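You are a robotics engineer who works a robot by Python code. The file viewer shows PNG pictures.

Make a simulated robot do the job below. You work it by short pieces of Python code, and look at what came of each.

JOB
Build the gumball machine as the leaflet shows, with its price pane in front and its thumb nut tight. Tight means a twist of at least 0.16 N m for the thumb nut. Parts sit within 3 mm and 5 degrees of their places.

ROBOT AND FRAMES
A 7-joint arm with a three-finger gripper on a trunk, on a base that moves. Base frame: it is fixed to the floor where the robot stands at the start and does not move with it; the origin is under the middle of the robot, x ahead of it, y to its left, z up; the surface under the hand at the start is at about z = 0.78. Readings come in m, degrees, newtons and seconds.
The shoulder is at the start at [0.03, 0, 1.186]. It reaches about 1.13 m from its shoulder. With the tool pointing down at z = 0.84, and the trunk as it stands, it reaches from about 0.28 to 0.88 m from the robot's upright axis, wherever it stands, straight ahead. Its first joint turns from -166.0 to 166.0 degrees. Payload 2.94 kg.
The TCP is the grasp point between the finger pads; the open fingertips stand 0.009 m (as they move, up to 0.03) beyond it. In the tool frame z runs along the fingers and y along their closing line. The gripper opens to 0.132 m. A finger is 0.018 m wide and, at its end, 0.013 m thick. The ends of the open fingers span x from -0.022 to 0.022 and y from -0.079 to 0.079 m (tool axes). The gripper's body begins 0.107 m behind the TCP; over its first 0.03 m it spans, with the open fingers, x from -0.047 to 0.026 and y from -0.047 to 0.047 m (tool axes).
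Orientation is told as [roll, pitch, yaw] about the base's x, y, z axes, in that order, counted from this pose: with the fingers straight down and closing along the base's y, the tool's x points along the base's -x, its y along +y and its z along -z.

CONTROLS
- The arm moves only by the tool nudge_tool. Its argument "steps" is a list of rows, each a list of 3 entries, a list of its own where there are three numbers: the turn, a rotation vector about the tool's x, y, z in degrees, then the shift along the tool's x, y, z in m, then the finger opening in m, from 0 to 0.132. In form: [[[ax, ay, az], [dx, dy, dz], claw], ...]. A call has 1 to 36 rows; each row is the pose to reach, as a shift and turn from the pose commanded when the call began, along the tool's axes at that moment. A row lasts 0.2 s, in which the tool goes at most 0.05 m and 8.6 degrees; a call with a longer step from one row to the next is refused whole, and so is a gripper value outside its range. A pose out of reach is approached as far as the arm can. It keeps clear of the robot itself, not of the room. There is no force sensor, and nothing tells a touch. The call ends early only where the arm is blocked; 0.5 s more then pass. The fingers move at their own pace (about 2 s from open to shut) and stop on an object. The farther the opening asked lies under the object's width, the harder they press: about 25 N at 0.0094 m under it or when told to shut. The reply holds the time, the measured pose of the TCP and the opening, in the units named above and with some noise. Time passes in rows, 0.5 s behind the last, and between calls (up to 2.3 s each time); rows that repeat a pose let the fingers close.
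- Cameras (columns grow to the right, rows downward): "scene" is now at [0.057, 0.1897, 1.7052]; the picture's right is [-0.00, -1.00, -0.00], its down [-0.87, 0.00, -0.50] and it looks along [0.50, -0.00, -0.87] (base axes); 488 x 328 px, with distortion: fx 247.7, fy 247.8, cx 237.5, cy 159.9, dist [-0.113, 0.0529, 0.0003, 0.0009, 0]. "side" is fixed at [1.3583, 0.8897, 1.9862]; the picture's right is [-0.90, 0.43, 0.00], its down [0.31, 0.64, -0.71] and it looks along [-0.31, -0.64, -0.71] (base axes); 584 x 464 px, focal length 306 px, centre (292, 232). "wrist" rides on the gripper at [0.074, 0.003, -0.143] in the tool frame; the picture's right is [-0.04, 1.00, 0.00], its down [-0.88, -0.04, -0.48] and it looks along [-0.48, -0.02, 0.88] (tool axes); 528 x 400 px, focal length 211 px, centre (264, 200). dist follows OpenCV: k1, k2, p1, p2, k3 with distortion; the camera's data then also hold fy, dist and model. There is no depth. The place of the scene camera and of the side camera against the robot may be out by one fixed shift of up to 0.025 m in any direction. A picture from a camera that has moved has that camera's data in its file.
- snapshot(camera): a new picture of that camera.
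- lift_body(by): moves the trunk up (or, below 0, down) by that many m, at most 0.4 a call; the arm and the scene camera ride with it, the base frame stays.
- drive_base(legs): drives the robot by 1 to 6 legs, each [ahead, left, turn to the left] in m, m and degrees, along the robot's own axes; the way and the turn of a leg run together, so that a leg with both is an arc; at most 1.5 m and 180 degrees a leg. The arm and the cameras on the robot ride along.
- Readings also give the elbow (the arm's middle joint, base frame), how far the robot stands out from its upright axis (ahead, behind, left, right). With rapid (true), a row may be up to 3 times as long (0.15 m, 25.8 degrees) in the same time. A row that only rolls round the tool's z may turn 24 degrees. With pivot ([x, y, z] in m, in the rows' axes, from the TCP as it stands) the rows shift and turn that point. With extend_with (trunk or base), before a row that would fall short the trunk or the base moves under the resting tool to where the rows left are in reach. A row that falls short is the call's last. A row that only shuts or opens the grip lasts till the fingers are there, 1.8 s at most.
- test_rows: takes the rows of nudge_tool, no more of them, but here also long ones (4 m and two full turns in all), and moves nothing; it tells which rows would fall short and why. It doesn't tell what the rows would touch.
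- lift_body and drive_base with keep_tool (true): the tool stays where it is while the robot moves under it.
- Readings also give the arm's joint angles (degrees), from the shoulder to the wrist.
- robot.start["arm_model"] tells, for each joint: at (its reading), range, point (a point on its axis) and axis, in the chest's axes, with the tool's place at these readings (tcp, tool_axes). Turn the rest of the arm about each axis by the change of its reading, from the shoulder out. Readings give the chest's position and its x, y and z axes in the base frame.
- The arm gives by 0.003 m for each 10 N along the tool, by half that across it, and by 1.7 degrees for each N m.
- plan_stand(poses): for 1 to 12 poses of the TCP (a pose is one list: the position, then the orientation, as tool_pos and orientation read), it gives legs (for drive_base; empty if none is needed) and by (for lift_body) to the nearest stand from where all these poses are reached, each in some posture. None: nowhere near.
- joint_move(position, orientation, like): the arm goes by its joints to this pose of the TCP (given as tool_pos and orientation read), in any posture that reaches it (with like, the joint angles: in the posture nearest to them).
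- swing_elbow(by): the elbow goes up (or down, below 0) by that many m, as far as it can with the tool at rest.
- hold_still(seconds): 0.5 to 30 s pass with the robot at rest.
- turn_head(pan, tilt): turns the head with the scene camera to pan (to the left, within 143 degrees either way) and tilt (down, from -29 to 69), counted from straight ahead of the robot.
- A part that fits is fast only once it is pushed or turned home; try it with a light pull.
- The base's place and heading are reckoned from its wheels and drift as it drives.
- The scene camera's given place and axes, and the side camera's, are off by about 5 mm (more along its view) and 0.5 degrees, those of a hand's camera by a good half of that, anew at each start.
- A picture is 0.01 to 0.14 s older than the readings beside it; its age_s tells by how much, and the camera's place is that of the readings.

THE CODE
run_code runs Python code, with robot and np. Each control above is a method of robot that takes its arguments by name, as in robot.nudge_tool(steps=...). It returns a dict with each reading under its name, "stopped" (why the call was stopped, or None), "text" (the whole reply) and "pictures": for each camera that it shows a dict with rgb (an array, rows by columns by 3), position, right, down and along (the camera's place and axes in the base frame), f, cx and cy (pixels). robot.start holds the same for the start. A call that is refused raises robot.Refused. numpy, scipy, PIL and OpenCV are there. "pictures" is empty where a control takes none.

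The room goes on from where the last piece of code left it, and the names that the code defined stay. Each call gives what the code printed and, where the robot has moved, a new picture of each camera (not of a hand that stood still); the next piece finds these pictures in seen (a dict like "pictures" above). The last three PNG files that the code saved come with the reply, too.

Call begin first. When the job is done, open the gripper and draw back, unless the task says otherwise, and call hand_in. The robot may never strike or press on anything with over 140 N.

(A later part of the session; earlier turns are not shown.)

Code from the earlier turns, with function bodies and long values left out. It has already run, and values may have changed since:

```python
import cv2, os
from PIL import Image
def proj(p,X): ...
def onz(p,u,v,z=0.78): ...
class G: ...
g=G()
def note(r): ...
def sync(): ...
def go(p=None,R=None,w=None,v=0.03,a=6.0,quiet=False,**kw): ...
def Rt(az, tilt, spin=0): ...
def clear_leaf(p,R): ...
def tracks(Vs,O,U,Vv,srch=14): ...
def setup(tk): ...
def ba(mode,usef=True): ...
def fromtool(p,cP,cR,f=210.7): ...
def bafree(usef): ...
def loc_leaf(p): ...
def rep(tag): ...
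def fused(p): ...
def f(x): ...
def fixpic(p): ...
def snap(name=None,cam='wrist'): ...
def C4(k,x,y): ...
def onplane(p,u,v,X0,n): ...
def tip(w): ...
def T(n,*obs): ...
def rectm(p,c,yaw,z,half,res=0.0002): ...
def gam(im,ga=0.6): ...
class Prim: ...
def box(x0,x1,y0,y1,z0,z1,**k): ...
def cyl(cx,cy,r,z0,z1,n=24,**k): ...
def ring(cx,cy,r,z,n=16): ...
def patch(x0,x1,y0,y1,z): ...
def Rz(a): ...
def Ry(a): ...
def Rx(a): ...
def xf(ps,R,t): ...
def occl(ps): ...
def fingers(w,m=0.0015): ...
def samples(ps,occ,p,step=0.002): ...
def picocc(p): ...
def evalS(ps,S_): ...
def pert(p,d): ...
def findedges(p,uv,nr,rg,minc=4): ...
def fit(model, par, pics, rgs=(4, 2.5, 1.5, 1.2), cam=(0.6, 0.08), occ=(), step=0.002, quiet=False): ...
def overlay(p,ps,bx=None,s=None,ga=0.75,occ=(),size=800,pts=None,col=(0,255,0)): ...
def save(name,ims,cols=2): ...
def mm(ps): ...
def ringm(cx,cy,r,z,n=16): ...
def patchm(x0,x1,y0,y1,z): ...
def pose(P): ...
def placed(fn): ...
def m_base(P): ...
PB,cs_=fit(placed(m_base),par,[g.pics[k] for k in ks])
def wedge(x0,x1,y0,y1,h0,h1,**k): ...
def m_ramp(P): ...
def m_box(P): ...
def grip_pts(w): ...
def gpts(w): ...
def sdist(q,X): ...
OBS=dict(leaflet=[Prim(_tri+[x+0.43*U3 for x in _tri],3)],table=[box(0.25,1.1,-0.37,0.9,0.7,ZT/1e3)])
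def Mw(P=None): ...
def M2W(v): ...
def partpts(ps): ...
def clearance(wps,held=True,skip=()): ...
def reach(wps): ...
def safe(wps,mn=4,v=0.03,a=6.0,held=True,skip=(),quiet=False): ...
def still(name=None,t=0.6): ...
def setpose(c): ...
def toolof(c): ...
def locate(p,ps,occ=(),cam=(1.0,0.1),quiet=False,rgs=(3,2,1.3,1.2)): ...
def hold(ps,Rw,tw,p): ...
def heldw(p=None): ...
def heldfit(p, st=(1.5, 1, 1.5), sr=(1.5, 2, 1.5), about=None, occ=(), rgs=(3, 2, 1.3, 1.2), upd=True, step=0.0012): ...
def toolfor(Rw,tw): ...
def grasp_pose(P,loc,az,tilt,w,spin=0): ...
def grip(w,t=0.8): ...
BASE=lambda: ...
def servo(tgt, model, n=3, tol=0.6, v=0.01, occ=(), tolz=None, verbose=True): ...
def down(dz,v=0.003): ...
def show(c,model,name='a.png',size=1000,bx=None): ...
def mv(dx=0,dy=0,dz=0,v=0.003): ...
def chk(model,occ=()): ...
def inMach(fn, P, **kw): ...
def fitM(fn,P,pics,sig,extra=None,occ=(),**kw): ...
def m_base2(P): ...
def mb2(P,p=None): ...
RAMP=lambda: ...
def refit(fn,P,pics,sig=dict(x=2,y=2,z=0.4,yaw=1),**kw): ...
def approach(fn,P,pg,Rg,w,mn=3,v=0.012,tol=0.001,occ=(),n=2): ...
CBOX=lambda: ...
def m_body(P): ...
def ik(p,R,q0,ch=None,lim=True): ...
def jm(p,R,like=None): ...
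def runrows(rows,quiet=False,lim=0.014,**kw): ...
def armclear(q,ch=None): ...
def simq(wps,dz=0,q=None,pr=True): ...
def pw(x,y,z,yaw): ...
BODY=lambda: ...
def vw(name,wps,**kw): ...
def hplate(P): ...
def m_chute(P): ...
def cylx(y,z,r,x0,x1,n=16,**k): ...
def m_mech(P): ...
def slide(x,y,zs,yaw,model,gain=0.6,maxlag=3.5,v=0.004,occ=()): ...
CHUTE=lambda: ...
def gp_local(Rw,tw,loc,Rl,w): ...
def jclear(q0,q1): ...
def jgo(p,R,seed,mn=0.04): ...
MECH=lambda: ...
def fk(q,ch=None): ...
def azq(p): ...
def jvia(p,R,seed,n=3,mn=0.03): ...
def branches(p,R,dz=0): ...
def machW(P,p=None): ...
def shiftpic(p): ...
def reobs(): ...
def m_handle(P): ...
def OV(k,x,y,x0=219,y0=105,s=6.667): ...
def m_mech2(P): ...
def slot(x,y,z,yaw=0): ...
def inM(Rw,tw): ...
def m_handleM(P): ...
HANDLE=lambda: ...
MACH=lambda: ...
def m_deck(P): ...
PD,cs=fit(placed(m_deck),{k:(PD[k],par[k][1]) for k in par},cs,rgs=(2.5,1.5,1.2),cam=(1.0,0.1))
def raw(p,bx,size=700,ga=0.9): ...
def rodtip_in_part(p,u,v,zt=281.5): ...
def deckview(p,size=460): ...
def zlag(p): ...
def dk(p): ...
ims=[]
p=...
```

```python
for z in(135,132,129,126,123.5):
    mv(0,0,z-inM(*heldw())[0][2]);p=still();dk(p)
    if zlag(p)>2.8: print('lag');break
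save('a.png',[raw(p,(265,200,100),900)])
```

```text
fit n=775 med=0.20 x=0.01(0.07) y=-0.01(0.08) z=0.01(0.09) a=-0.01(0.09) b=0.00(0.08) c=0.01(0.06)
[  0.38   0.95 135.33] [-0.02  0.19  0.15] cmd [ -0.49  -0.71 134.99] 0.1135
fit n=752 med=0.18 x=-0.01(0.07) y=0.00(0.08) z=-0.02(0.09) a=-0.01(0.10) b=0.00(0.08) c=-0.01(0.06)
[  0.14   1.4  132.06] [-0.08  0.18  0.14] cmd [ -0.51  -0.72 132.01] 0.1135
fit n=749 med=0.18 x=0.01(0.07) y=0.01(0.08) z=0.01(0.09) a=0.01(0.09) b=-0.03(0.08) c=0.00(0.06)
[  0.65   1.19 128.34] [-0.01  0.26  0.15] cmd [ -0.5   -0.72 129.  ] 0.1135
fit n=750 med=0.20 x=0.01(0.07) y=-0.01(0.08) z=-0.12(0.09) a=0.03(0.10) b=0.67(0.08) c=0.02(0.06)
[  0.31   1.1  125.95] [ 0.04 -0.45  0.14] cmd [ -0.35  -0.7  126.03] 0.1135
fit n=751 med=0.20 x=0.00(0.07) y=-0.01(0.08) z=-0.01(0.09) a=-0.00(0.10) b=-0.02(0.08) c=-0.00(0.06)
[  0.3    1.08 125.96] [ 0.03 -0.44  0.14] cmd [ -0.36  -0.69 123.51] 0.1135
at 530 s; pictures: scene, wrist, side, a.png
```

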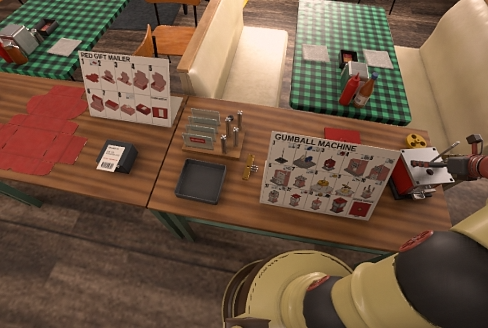

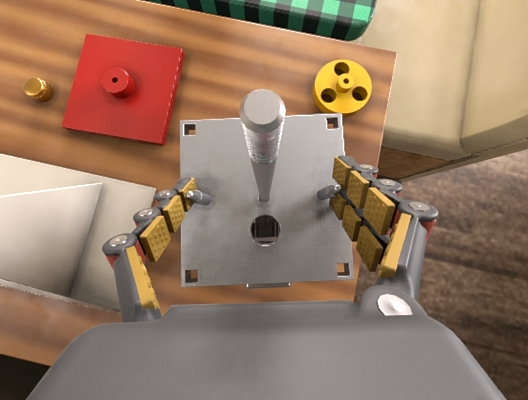

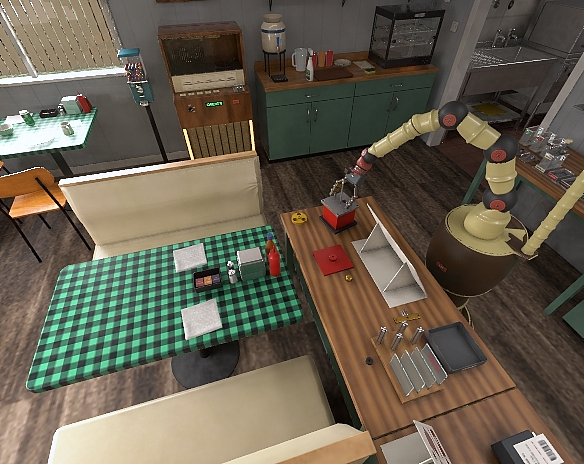

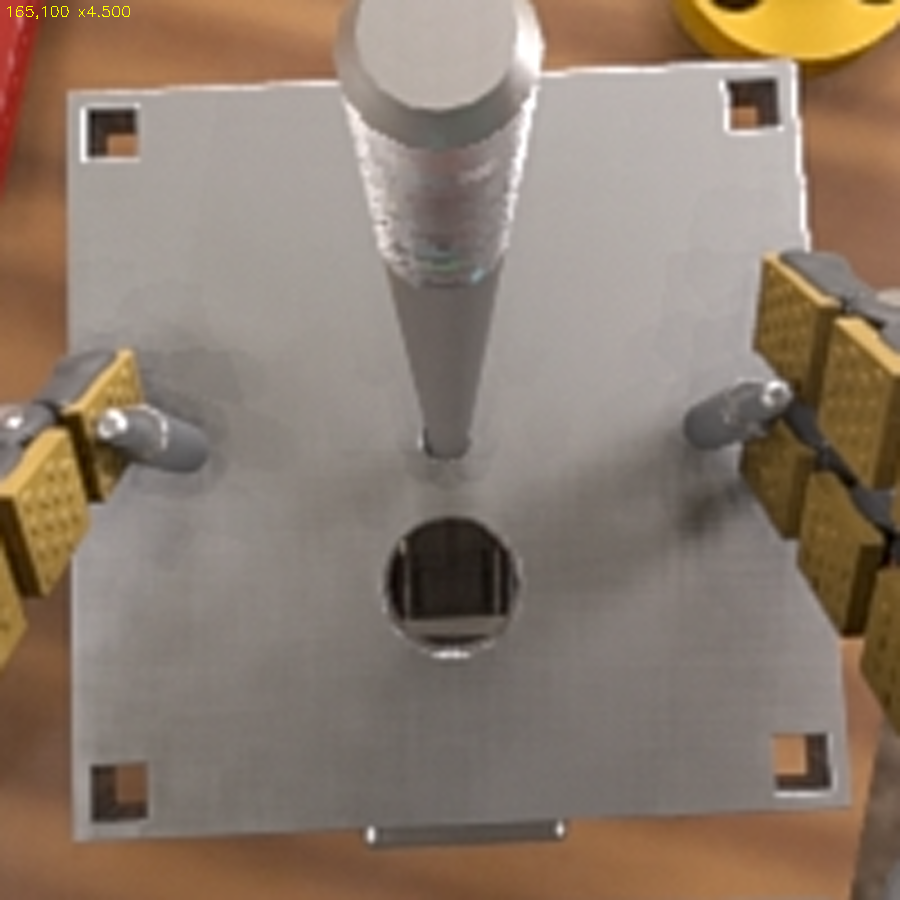

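```python
mv(0,0,2.2);go(w=0.132,quiet=True);note(robot.hold_still(seconds=0.6));g.held=None
KD=dict(PD,x=0,y=0,z=125.3,yaw=0.1,rx=0,ry=0)
DECK=lambda: inMach(m_deck,KD)(KD)
OBS['deck']=DECK()
safe([(g.pc-g.Rc[:,2]*0.03+[0,0,0.015],g.Rc),(g.pc-g.Rc[:,2]*0.08+[0,0,0.03],g.Rc)],v=0.015,mn=2)
p=still('e6')
az=PB['yaw']
wps=[(M2W((-130,0,200)),Rt(az,55,180)),(M2W((-170,0,70)),Rt(az,90,180))]
simq(wps);print(clearance(wps))
```

```text
clear {'rod': np.float64(27.6), 'body': np.float64(29.0), 'deck': np.float64(7.8)} every row is in reach
 pos [ 0.5291 -0.1564  1.0413] ori [1.1, 33.7, -173.9] w 0.1322 err mm [-0.2  2.4 -0.5] deg [0.1 0.2 0.2] q [64.0, 14.4, 30.4, 86.0, 46.5, 44.7, 78.6] stopped: None
[79. 18. 39. 87. 72. 59. 42.] [306. 268.  -0.]
[88. 53. 39. 74. 87. 91. 15.] [389. 263.  -0.]
{}
at 535 s; pictures: scene, wrist, side
```

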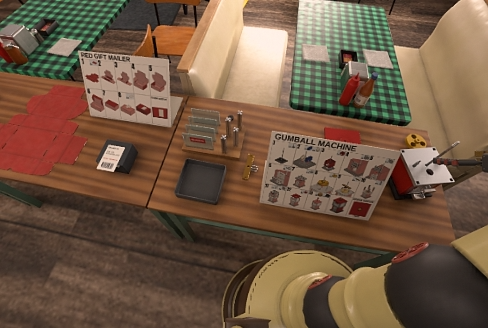

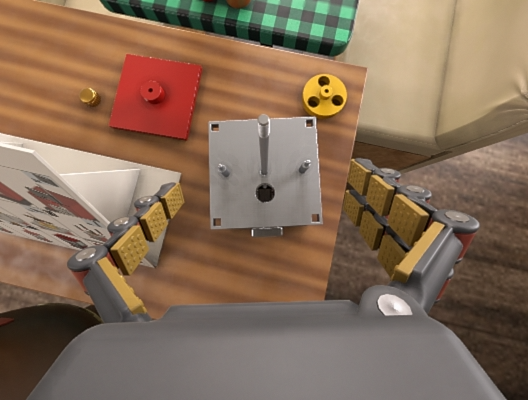

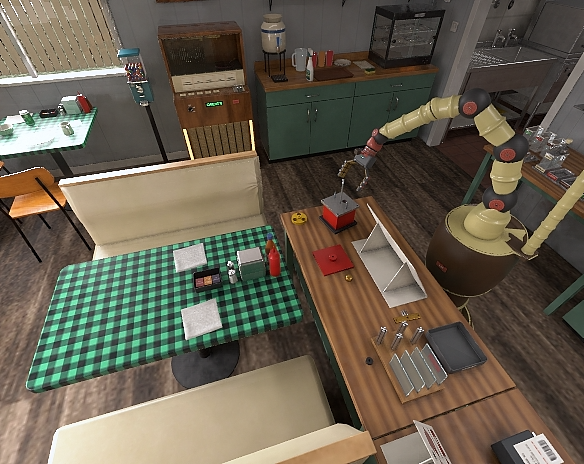

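```python
wps=[(M2W((-130,0,200)),Rt(az,55,180)),(M2W((-135,0,95)),Rt(az,78,180))]
p=vw('e7',wps,mn=15)
HID=lambda: BASE()+BODY()+CHUTE()+MECH()+HANDLE()
KD2,cs,ms=fitM(m_deck,KD,[g.pics['e7'],g.pics['e6']],dict(x=1,y=1,z=2,yaw=1,rx=1,ry=1),extra=HID,cam=(1.0,0.1))
save('a.png',[overlay(cs[0],ms,size=1000)])
print([q.V.round(3) for q in OBS['table']]);print({k:v for k,v in g.last.items() if k not in('pictures','text')})
```

```text
e7 [84.1, 36.4, 49.2, 73.2, 87.0, 78.4, 21.4]
fit n=2252 med=0.24 x=0.20(0.21) y=-0.12(0.09) z=127.00(0.17) yaw=0.17(0.09) rx=-0.13(0.07) ry=-0.13(0.09)
[array([[ 0.25 , -0.37 ,  0.7  ],
       [ 1.1  , -0.37 ,  0.7  ],
       [ 1.1  ,  0.9  ,  0.7  ],
       [ 0.25 ,  0.9  ,  0.7  ],
       [ 0.25 , -0.37 ,  0.782],
       [ 1.1  , -0.37 ,  0.782],
       [ 1.1  ,  0.9  ,  0.782],
       [ 0.25 ,  0.9  ,  0.782]])]
{'stopped': None, 'time': 537.9, 'tool_pos': [0.4409, -0.1668, 0.8867], 'orientation': [0.4, 78.1, -174.1], 'width': 0.1322, 'joint angles': [84.1, 36.4, 49.2, 73.2, 87.0, 78.4, 21.4], 'elbow': [0.1579, -0.0016, 1.3149], 'trunk travel left (down, up)': [-0.224, 0.316], 'robot x, y, heading': [0.0801, 0.3562, 1.0], 'stands out': [0.368, 0.301, 0.27, 0.621], 'chest position': [0.0851, 0.3496, 1.1582], 'chest axes': [[0.9998, 0.018, -0.0014], [-0.018, 0.9998, 0.0039], [0.0015, -0.0039, 1.0]], 'head pan, tilt': [0.0, 59.8]}
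at 538 s; pictures: scene, wrist, side, a.png
```

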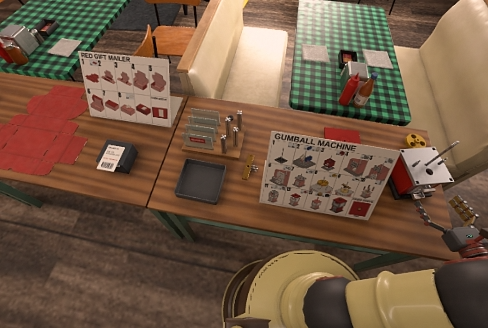

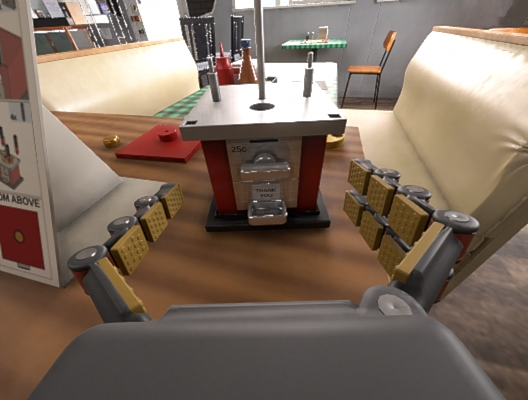

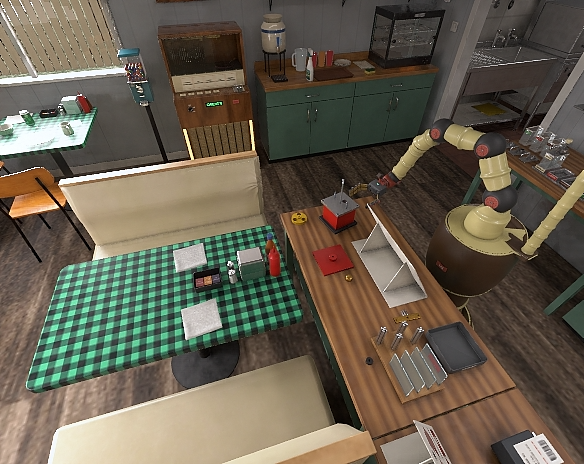

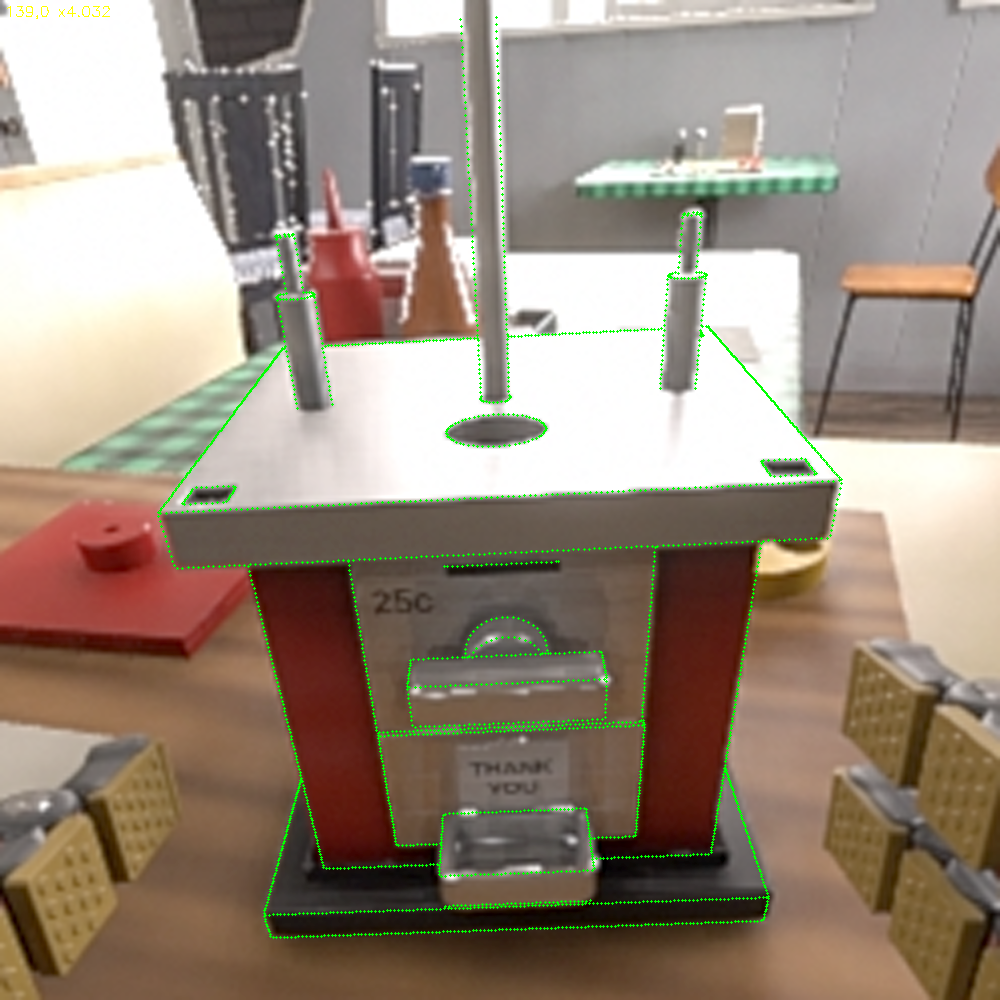

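```python
P1=M2W((-150,0,190))
w1=[(P1,Rt(az,80,180)),(P1,Rt(az,82,240)),(P1,Rt(az,84,280))];w2=[(P1,Rt(az,86,320)),(P1,Rt(az,88,0)),(M2W((-55,0,178)),Rt(az,88,0))]
simq(w1+w2);print(clearance(w1+w2))
```

```text
[86. 30. 40. 85. 85. 81. 25.] [406. 271.  -0.]
[ 86.  33.  37.  86.  86.  83. -36.] [414. 291.  -0.]
[ 86.  34.  37.  86.  87.  85. -77.] [416. 287.  -0.]
[  86.   35.   37.   85.   88.   86. -118.] [417. 283.  -0.]
[  86.   36.   37.   85.   88.   88. -159.] [418. 279.  -0.]
[  76.   39.   36.   84.   98.   85. -159.] [323. 230.  -0.]
{'deck': np.float64(29.0)}
at 538 s; pictures: none, as the robot has not moved
```

```python
safe(w1,mn=15,quiet=True);p=vw('e8',w2,mn=15)
KD2,cs,ms=fitM(m_deck,dict(KD,z=126.5),[g.pics['e8'],g.pics['e7'],g.pics['e6']],dict(x=1,y=1,z=2,yaw=1,rx=1,ry=1,t=1),extra=HID,cam=(1.0,0.1))
print(inM(np.eye(3),p['position'])[0])
save('a.png',[overlay(cs[0],ms,size=1100,bx=(264,260,140))])
Image.fromarray(gam(cv2.resize(p['rgb'][230:330,110:420],None,fx=5,fy=5,interpolation=cv2.INTER_CUBIC),0.6)).save('b.png')
```

```text
e8 [76.5, 20.0, 74.2, 53.1, 96.5, 83.4, -147.8]
fit n=3256 med=0.24 x=1.42(0.15) y=-0.06(0.07) z=126.19(0.09) yaw=0.14(0.08) t=13.69(0.06) rx=-0.15(0.04) ry=-0.21(0.06)
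[-201.62    5.05  112.46]
at 548 s; pictures: scene, wrist, side, a.png, b.png
```

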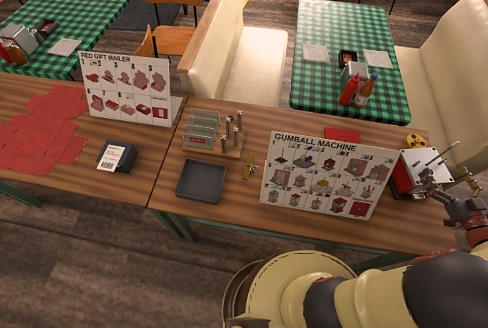

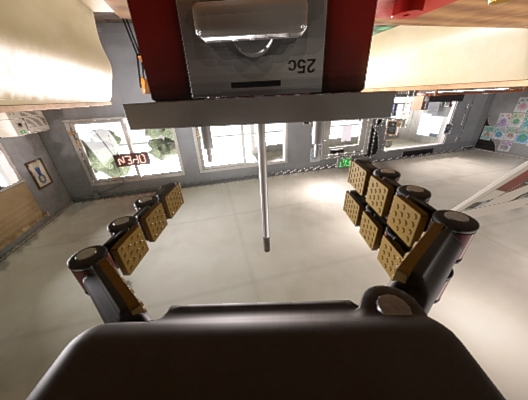

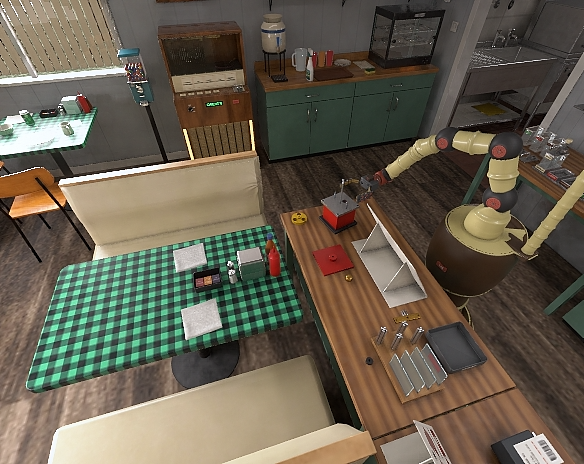

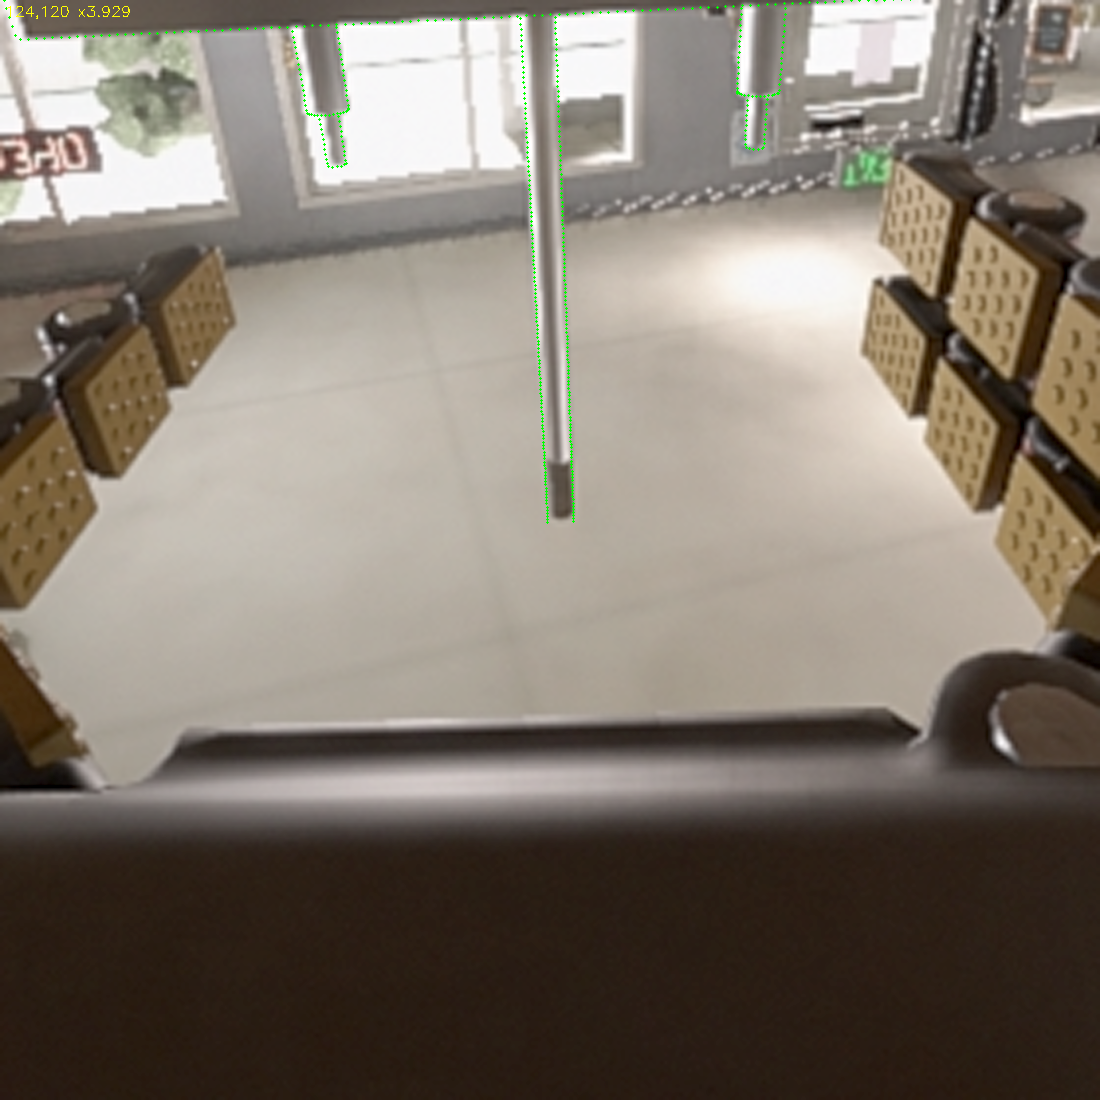

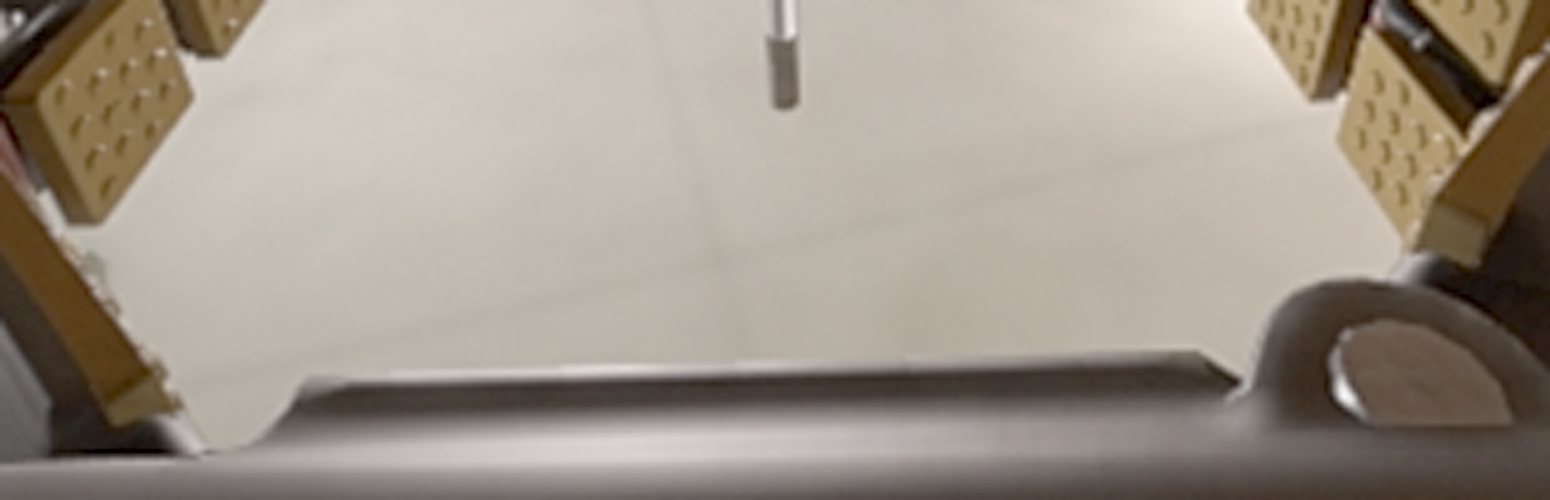

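```python
Image.fromarray(gam(cv2.resize(np.ascontiguousarray(p['rgb'][40:140,105:415][::-1,::-1]),None,fx=5,fy=5,interpolation=cv2.INTER_CUBIC),0.55)).save('b.png')
save('a.png',[overlay(cs[0],ms,size=1200,bx=(260,100,150),ga=0.55)[:640][::-1,::-1]])
s=seen['scene'];print(s['position'])
# table's front edge from the scene picture
for uv in((150,207),(300,240),(450,262)): print(onz(s,*uv,0.781))
```

```text
[0.1335 0.539  1.6795]
[0.4395 0.8837 0.781 ]
[0.3258 0.3216 0.781 ]
[ 0.2477 -0.208   0.781 ]
at 548 s; pictures: b.png, a.png
```

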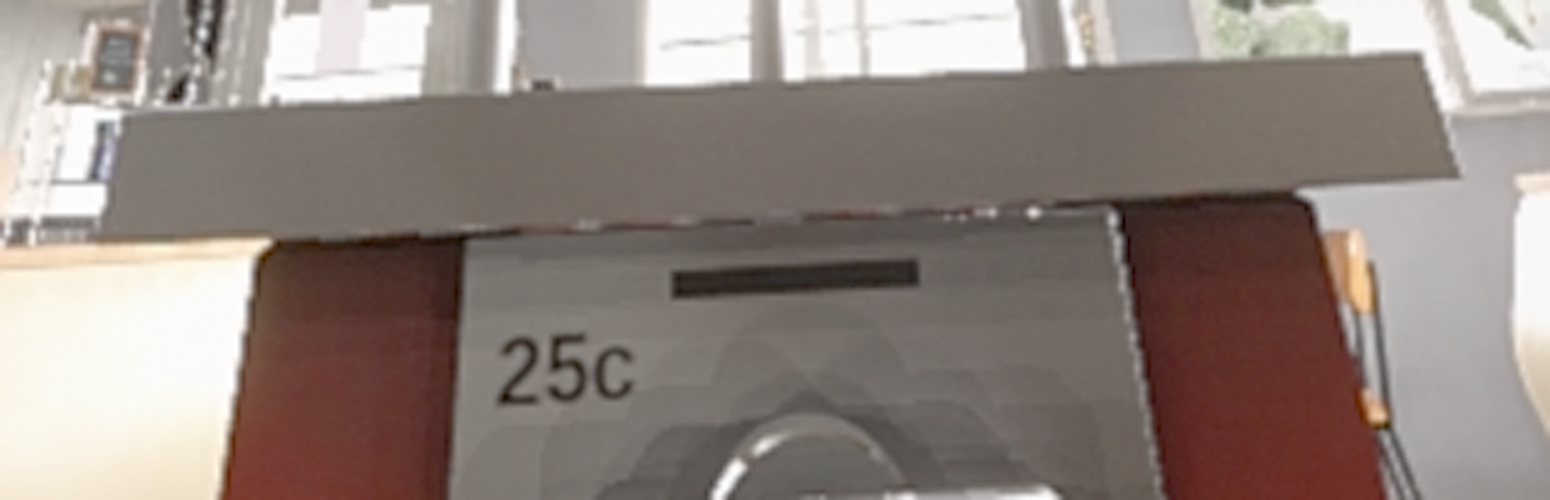

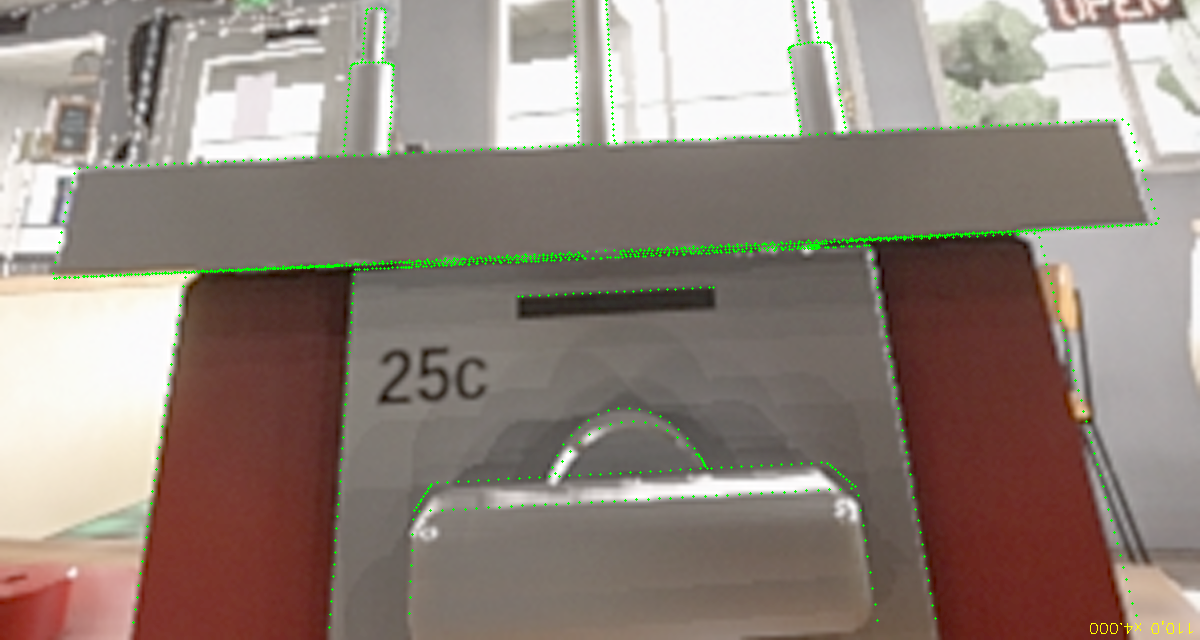

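```python
KD=dict(KD,x=0.2,y=-0.1,z=126.6,t=13.7,yaw=0.15,rx=0,ry=0,a=74.8,b=74.8)
OBS['deck']=DECK()
def ROD(): return xf(mm([cyl(0,0,4,126,281,16,skip='b')]),*Mw())
MACH=lambda: BASE()+BODY()+CHUTE()+MECH()+HANDLE()+DECK()
def m_wheel(P):
    ps=[cyl(0,0,P['R'],0,P['t'],48),cyl(0,0,P['hr'],P['t'],P['hh'],24,skip='b'),ringm(0,0,P['cr'],P['hh']+.12,12)]
    for k in range(3):
        a=np.radians(180+120*k);ps.append(ringm(P['d']*np.cos(a),P['d']*np.sin(a),P['r'],P['t']+.12,20))
    return ps
parW=dict(x=(767.6,4),y=(-267,4),z=(781.3,0.5),yaw=(66.4,4),R=(42,3),t=(14,3),hr=(10,1),hh=(26,3),cr=(4.5,.5),d=(29,1),r=(12,1))
ks=['e6','e3','e7','k0','k1','k2']
ims=[]
for k in ks:
    q=g.pics[k];uv=proj(q,np.array([[.7676,-.267,.795]]))[0];print(k,uv,np.linalg.norm(q['position']-[.7676,-.267,.795]))
    ims.append(overlay(q,placed(m_wheel)({k:v[0] for k,v in parW.items()}),bx=(uv[0],uv[1],50),size=460))
save('a.png',ims,3)
```

```text
e6 [325.6178  94.7844] 0.49440035074490113
e3 [313.6049  66.7838] 0.6507292924860313
e7 [324.5494 133.3788] 0.49984785905848644
k0 [119.6276 398.5215] 0.7901710227379836
k1 [310.7141 399.1912] 0.7477845040949139
k2 [414.2696 285.0985] 0.6966747842713975
at 548 s; pictures: a.png
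```

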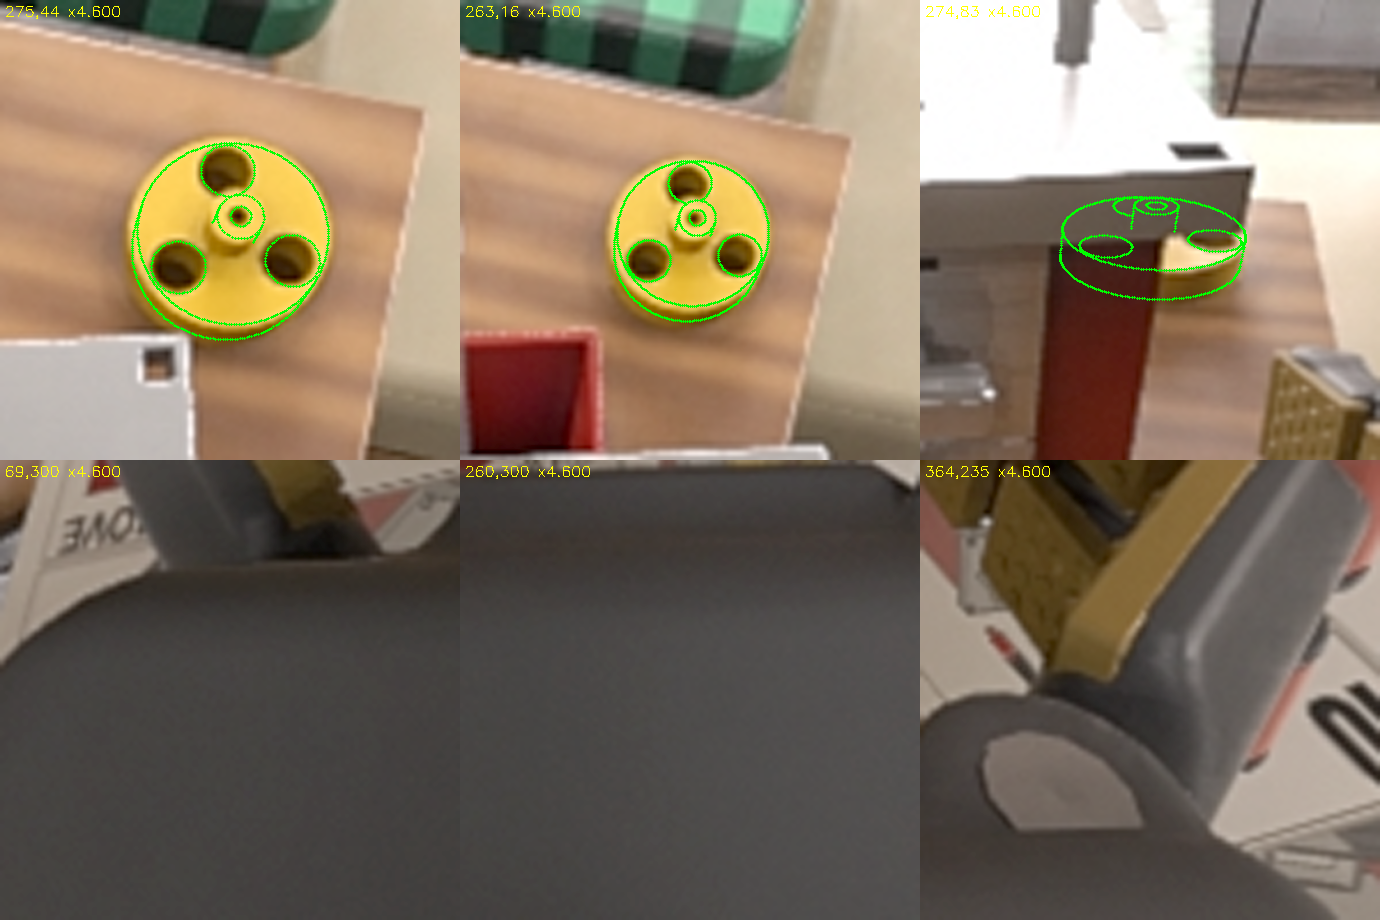

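```python
ch0=np.array(g.last['chest position'])
for dy,dx in((0,0),(-0.15,-0.025),(-0.3,-0.05)):
  for azp in(-50,-30):
    for th in(15,22,30):
        R=Rt(azp,th,180);pt=np.array([.7676,-.267,.805])-R[:,2]*0.029
        q0=np.array([45,35,25,60,0,50,60.])
        q,e=ik(pt,R,q0,ch0+[dx,dy,0]);print(dy,azp,th,q.round(0),round(e,1),armclear(q,ch0+[dx,dy,0]))
```

```text
0 -50 15 [ 46.  76. -11.  56.  10.  41. 172.] 20.8 (72, 91)
0 -50 22 [ 46.  72. -11.  67.  11.  28. 172.] 16.4 (61, 89)
0 -50 30 [ 45.  70. -11.  76.  12.  14. 172.] 13.1 (48, 82)
0 -30 15 [ 45.  68.  17.  30.   5.  51. 163.] 0.0 (73, 80)
0 -30 22 [ 46.  60.  23.  39.   9.  37. 159.] 0.0 (62, 86)
0 -30 30 [ 47.  55.  25.  49.  20.  23. 148.] 0.0 (37, 90)
-0.15 -50 15 [ 38.  65. -11.  82.  18.  25. 172.] 29.2 (86, 138)
-0.15 -50 22 [ 33.  51.  19.  65. 164. -25.  31.] 0.0 (90, 102)
-0.15 -50 30 [ 32.  51.  13.  77. 136. -14.  60.] 0.0 (74, 94)
-0.15 -30 15 [ 36.  67. -10.  76.   3.  33. 172.] 1.2 (102, 126)
-0.15 -30 22 [ 36.  45.  31.  57.   4.  25. 171.] 0.0 (74, 121)
-0.15 -30 30 [ 36.  44.  27.  69.  15.  10. 161.] 0.0 (45, 123)
-0.3 -50 15 [ 27.  59. -11.  97.  29.  13. 172.] 39.2 (93, 185)
-0.3 -50 22 [ 21.  46.  20.  75. 151. -23.  55.] 0.0 (94, 139)
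-0.3 -50 30 [ 19.  45.  20.  82. 117. -17.  90.] 0.0 (72, 126)
-0.3 -30 15 [ 27.  61. -11.  90.  11.  24. 172.] 11.0 (116, 181)
-0.3 -30 22 [ 26.  59. -11.  97.  12.  12. 172.] 8.5 (89, 174)
-0.3 -30 30 [ 24.  51.   4.  95. 102.  -4.  84.] 0.0 (55, 158)
at 548 s; pictures: none, as the robot has not moved
```

```python
P2=M2W((-170,0,330))
safe([(P1,Rt(az,88,0)),(P2,Rt(az,60,-60))],mn=15,quiet=True)
safe([(P2,Rt(az,40,-120)),(P2,Rt(az,25,180))],mn=15)
r=robot.turn_head(pan=-65,tilt=60);note(r)
s=robot.snapshot(camera='scene')['pictures']['scene']
im=cv2.resize(s['rgb'],None,fx=2.5,fy=2.5,interpolation=cv2.INTER_CUBIC)
for cx,cy in((0.02,0.0),(-0.03,-0.28)):
    for z,col in((0,(0,255,0)),(0.75,(255,255,0))):
        a=np.linspace(0,2*np.pi,60);X=np.c_[cx+0.3*np.cos(a),cy+0.3*np.sin(a),np.full(60,z)]
        for u,v in proj(s,X)*2.5: cv2.circle(im,(int(u),int(v)),2,col,-1)
save('a.png',[im])
```

```text
clear {} every row is in reach
 pos [ 0.4041 -0.1685  1.1238] ori [0.0, 24.8, -174.4] w 0.1322 err mm [-0.1  3.1  0.4] deg [-0.   0.2  0. ] q [72.5, 5.1, 29.8, 85.5, 29.2, 57.2, 87.3] stopped: None
at 558 s; pictures: scene, wrist, side, a.png
```

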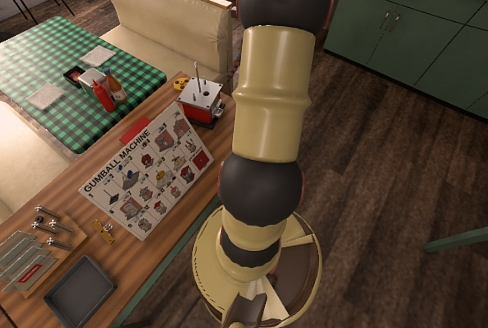

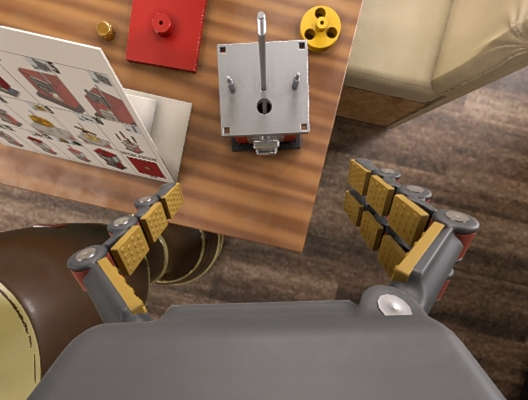

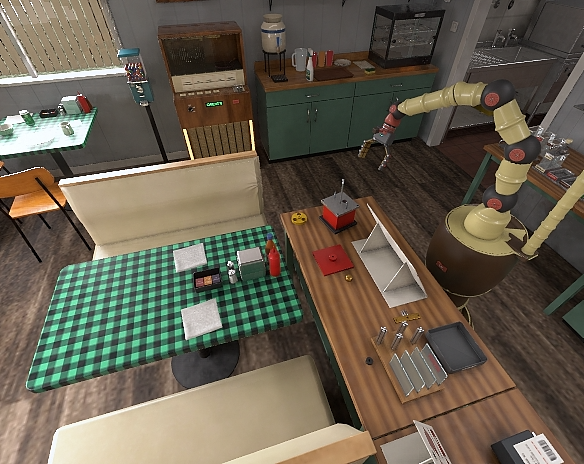

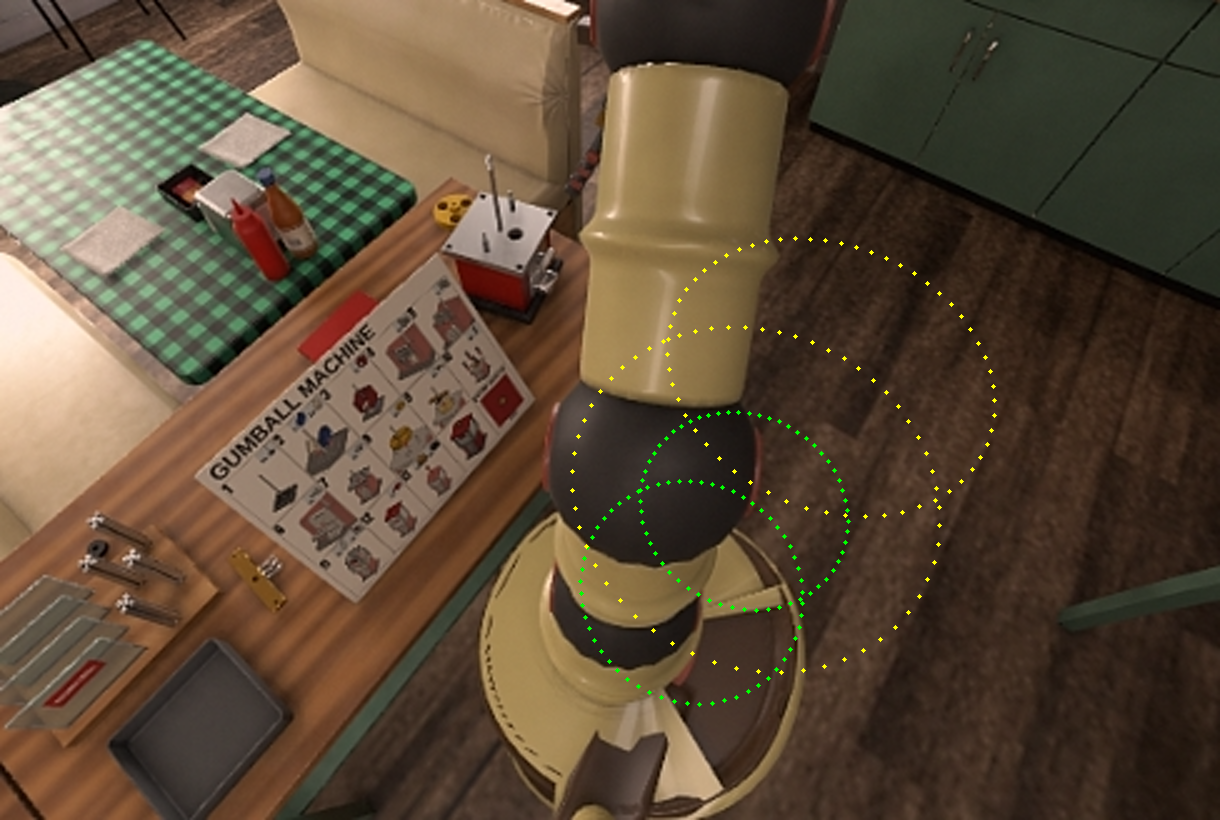

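```python
p=snap('w0')
print([onz(p,*uv,0.7813).round(3) for uv in((2,185),(303,251),(364,2))])
for st in((-0.05,-0.28),(-0.02,-0.42)):
  ch=ch0+[st[0]-0.08,st[1]-0.356,0]
  for azp in(-20,5,30):
    for th in(20,):
        R=Rt(azp,th,180);pt=np.array([.7676,-.267,.805])-R[:,2]*0.029
        for q0 in ([0,35,25,60,0,50,160.],[0,35,25,60,60,50,100.],[0,35,25,60,-60,50,-160.]):
            q,e=ik(pt,R,q0,ch);print(st,azp,th,q.round(0),round(e,1),armclear(q,ch))
```

```text
[array([0.373, 0.479, 0.781]), array([ 0.259, -0.266,  0.781]), array([ 0.836, -0.36 ,  0.781])]
(-0.05, -0.28) -20 20 [  1.  60. -11.  97.  25.   9. 172.] 27.6 (139, 288)
(-0.05, -0.28) -20 20 [ -3.  47.  21.  70. 161. -25.  41.] 0.0 (110, 229)
(-0.05, -0.28) -20 20 [  -3.   41.   33.   61.  -18.   27. -141.] 0.0 (108, 229)
(-0.05, -0.28) 5 20 [  0.  54.   5.  83.   4.  19. 172.] 0.0 (142, 273)
(-0.05, -0.28) 5 20 [  0.  54.   5.  83.   4.  19. 172.] 0.0 (142, 273)
(-0.05, -0.28) 5 20 [  -1.   61.  -11.   92.  -10.   17. -172.] 9.6 (124, 255)
(-0.05, -0.28) 30 20 [  4.  41.  36.  57.  21.  31. 131.] 0.0 (176, 312)
(-0.05, -0.28) 30 20 [  4.  43.  30.  62.  22.  29. 130.] 0.0 (177, 312)
(-0.05, -0.28) 30 20 [  -1.   60.  -11.   99.  -33.    5. -172.] 32.2 (112, 265)
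(-0.02, -0.42) -20 20 [-11.  58. -11. 102.  37.   2. 172.] 36.0 (152, 303)
(-0.02, -0.42) -20 20 [-15.  46.  21.  71. 154. -28.  58.] 0.0 (117, 229)
(-0.02, -0.42) -20 20 [ -15.   40.   34.   61.  -24.   30. -124.] 0.0 (116, 229)
(-0.02, -0.42) 5 20 [-10.  60. -11.  95.  13.  15. 172.] 13.8 (170, 300)
(-0.02, -0.42) 5 20 [-10.  60. -11.  95.  13.  15. 172.] 13.8 (170, 300)
(-0.02, -0.42) 5 20 [ -12.   39.   34.   66.   -7.   22. -166.] 0.0 (148, 273)
(-0.02, -0.42) 30 20 [ -8.  38.  37.  62.  17.  25. 145.] 0.0 (187, 312)
(-0.02, -0.42) 30 20 [ -8.  41.  30.  67.  17.  24. 144.] 0.0 (188, 312)
(-0.02, -0.42) 30 20 [ -12.   59.  -11.   98.  -23.   10. -172.] 21.2 (139, 279)
at 558 s; pictures: none, as the robot has not moved
```

```python
note(robot.turn_head(pan=0,tilt=60))
r=robot.drive_base(legs=[[-0.11,-0.554,0]],keep_tool=True);note(r);print(r['text'][:900]);sync()
p=still('w1')
save('a.png',[overlay(p,MACH(),size=900)])
```

```text
time: 569.9
tool_pos: [0.4053, -0.1846, 1.1237]
orientation: [0.1, 24.9, -174.0]
width: 0.1322
joint angles: [12.7, -30.8, 27.0, 129.8, 14.1, 30.7, 151.9]
elbow: [-0.0575, -0.1202, 1.5765]
trunk travel left (down, up): [-0.224, 0.316]
robot x, y, heading: [-0.0025, -0.1435, 1.1]
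stands out: [0.438, 0.295, 0.272, 0.271]
chest position: [-0.0032, -0.1424, 1.1582]
chest axes: [[0.9998, 0.0204, -0.0012], [-0.0204, 0.9998, -0.0008], [0.0012, 0.0008, 1.0]]
head pan, tilt: [0.0, 60.0]
cut short: leg 1
at 571 s; pictures: scene, wrist, side, a.png
```

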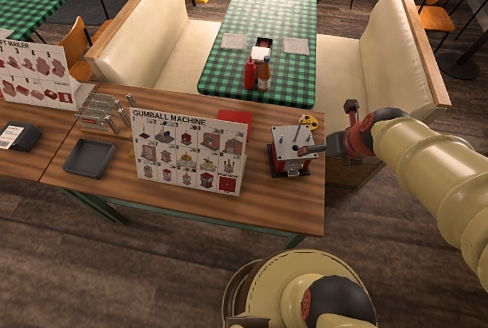

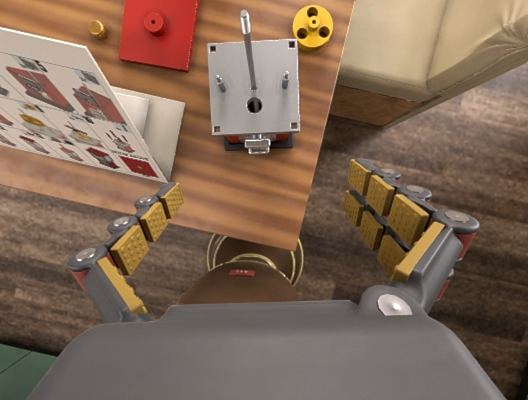

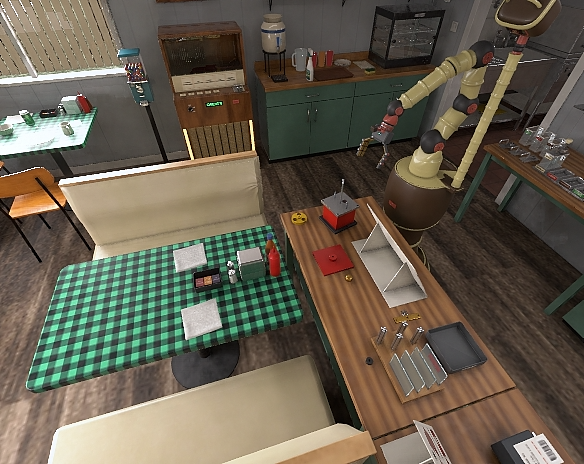

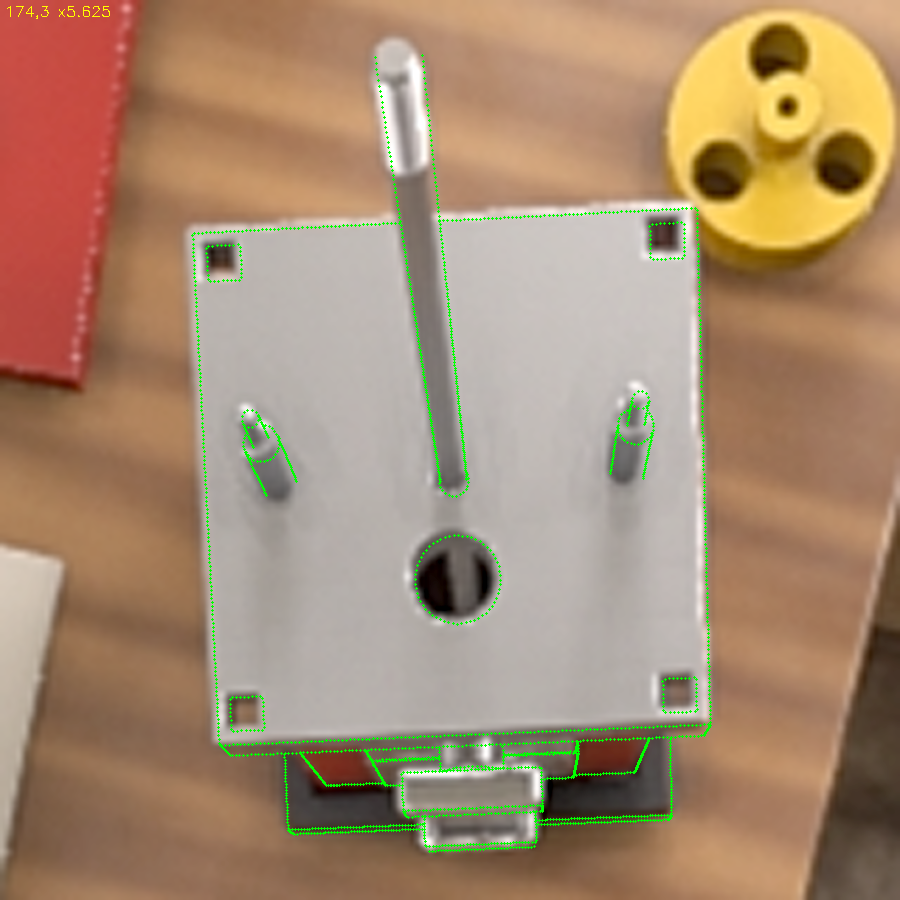

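```python
Wc=np.array([.768,-.266,.805])
R1=Rt(35,20,180)
wps=[(np.array([0.50,-0.25,1.15]),Rt(30,20,180)),(np.array([0.72,-0.29,1.12]),R1),(Wc+[0,-0.005,0.13],R1)]
simq(wps+[(Wc-R1[:,2]*0.029,R1)]);print(clearance(wps+[(Wc-R1[:,2]*0.029,R1)]))
R2=Rt(95,20,180)
simq([(M2W((0,0,330)),R2),(M2W((0,0,150))-R2[:,2]*0.029,R2)])
```

```text
[ 22. -14.  32. 103.  21.  48. 116.] [389. 306.  -0.]
[ 19.  17.  31.  65.  19.  56. 118.] [353. 304.  -0.]
[ 16.  31.  36.  59.  23.  43. 114.] [222. 283.  -0.]
[ 17.  39.  38.  59.  27.  35. 108.] [170. 283.  -0.]
{'deck': np.float64(20.3)}
[12.  5. 33. 81. 21. 68. 66.] [315. 255.  -0.]
[13. 13. 38. 84. 24. 53. 57.] [180. 257.  -0.]
at 571 s; pictures: none, as the robot has not moved
```

```python
p=vw('w2',wps,mn=15)
p2=vw('w3',[(Wc+[-0.01,-0.05,0.06],Rt(55,38,180))],mn=15)
parW.update(R=(44,2),t=(17,3),hh=(30,3),hr=(11,1))
PW,cs=fit(placed(m_wheel),parW,[p,p2,g.pics['w1']],rgs=(5,4,2.5,1.5,1.2),cam=(0.8,0.1))
save('a.png',[overlay(c,placed(m_wheel)(PW),size=700) for c in cs[:2]])
```

```text
w2 [16.8, 34.1, 25.4, 69.6, 24.2, 40.5, 112.2]
w3 [27.3, 43.0, 31.9, 60.0, 51.5, 51.2, 63.1]
fit n=1123 med=0.10 x=768.17(0.60) y=-265.39(0.59) z=781.27(0.47) yaw=66.65(0.20) R=44.19(0.13) t=15.42(0.59) hr=12.00(0.11) hh=27.29(0.63) cr=4.25(0.19) d=27.93(0.12) r=11.98(0.07)
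at 578 s; pictures: scene, wrist, side, a.png
```

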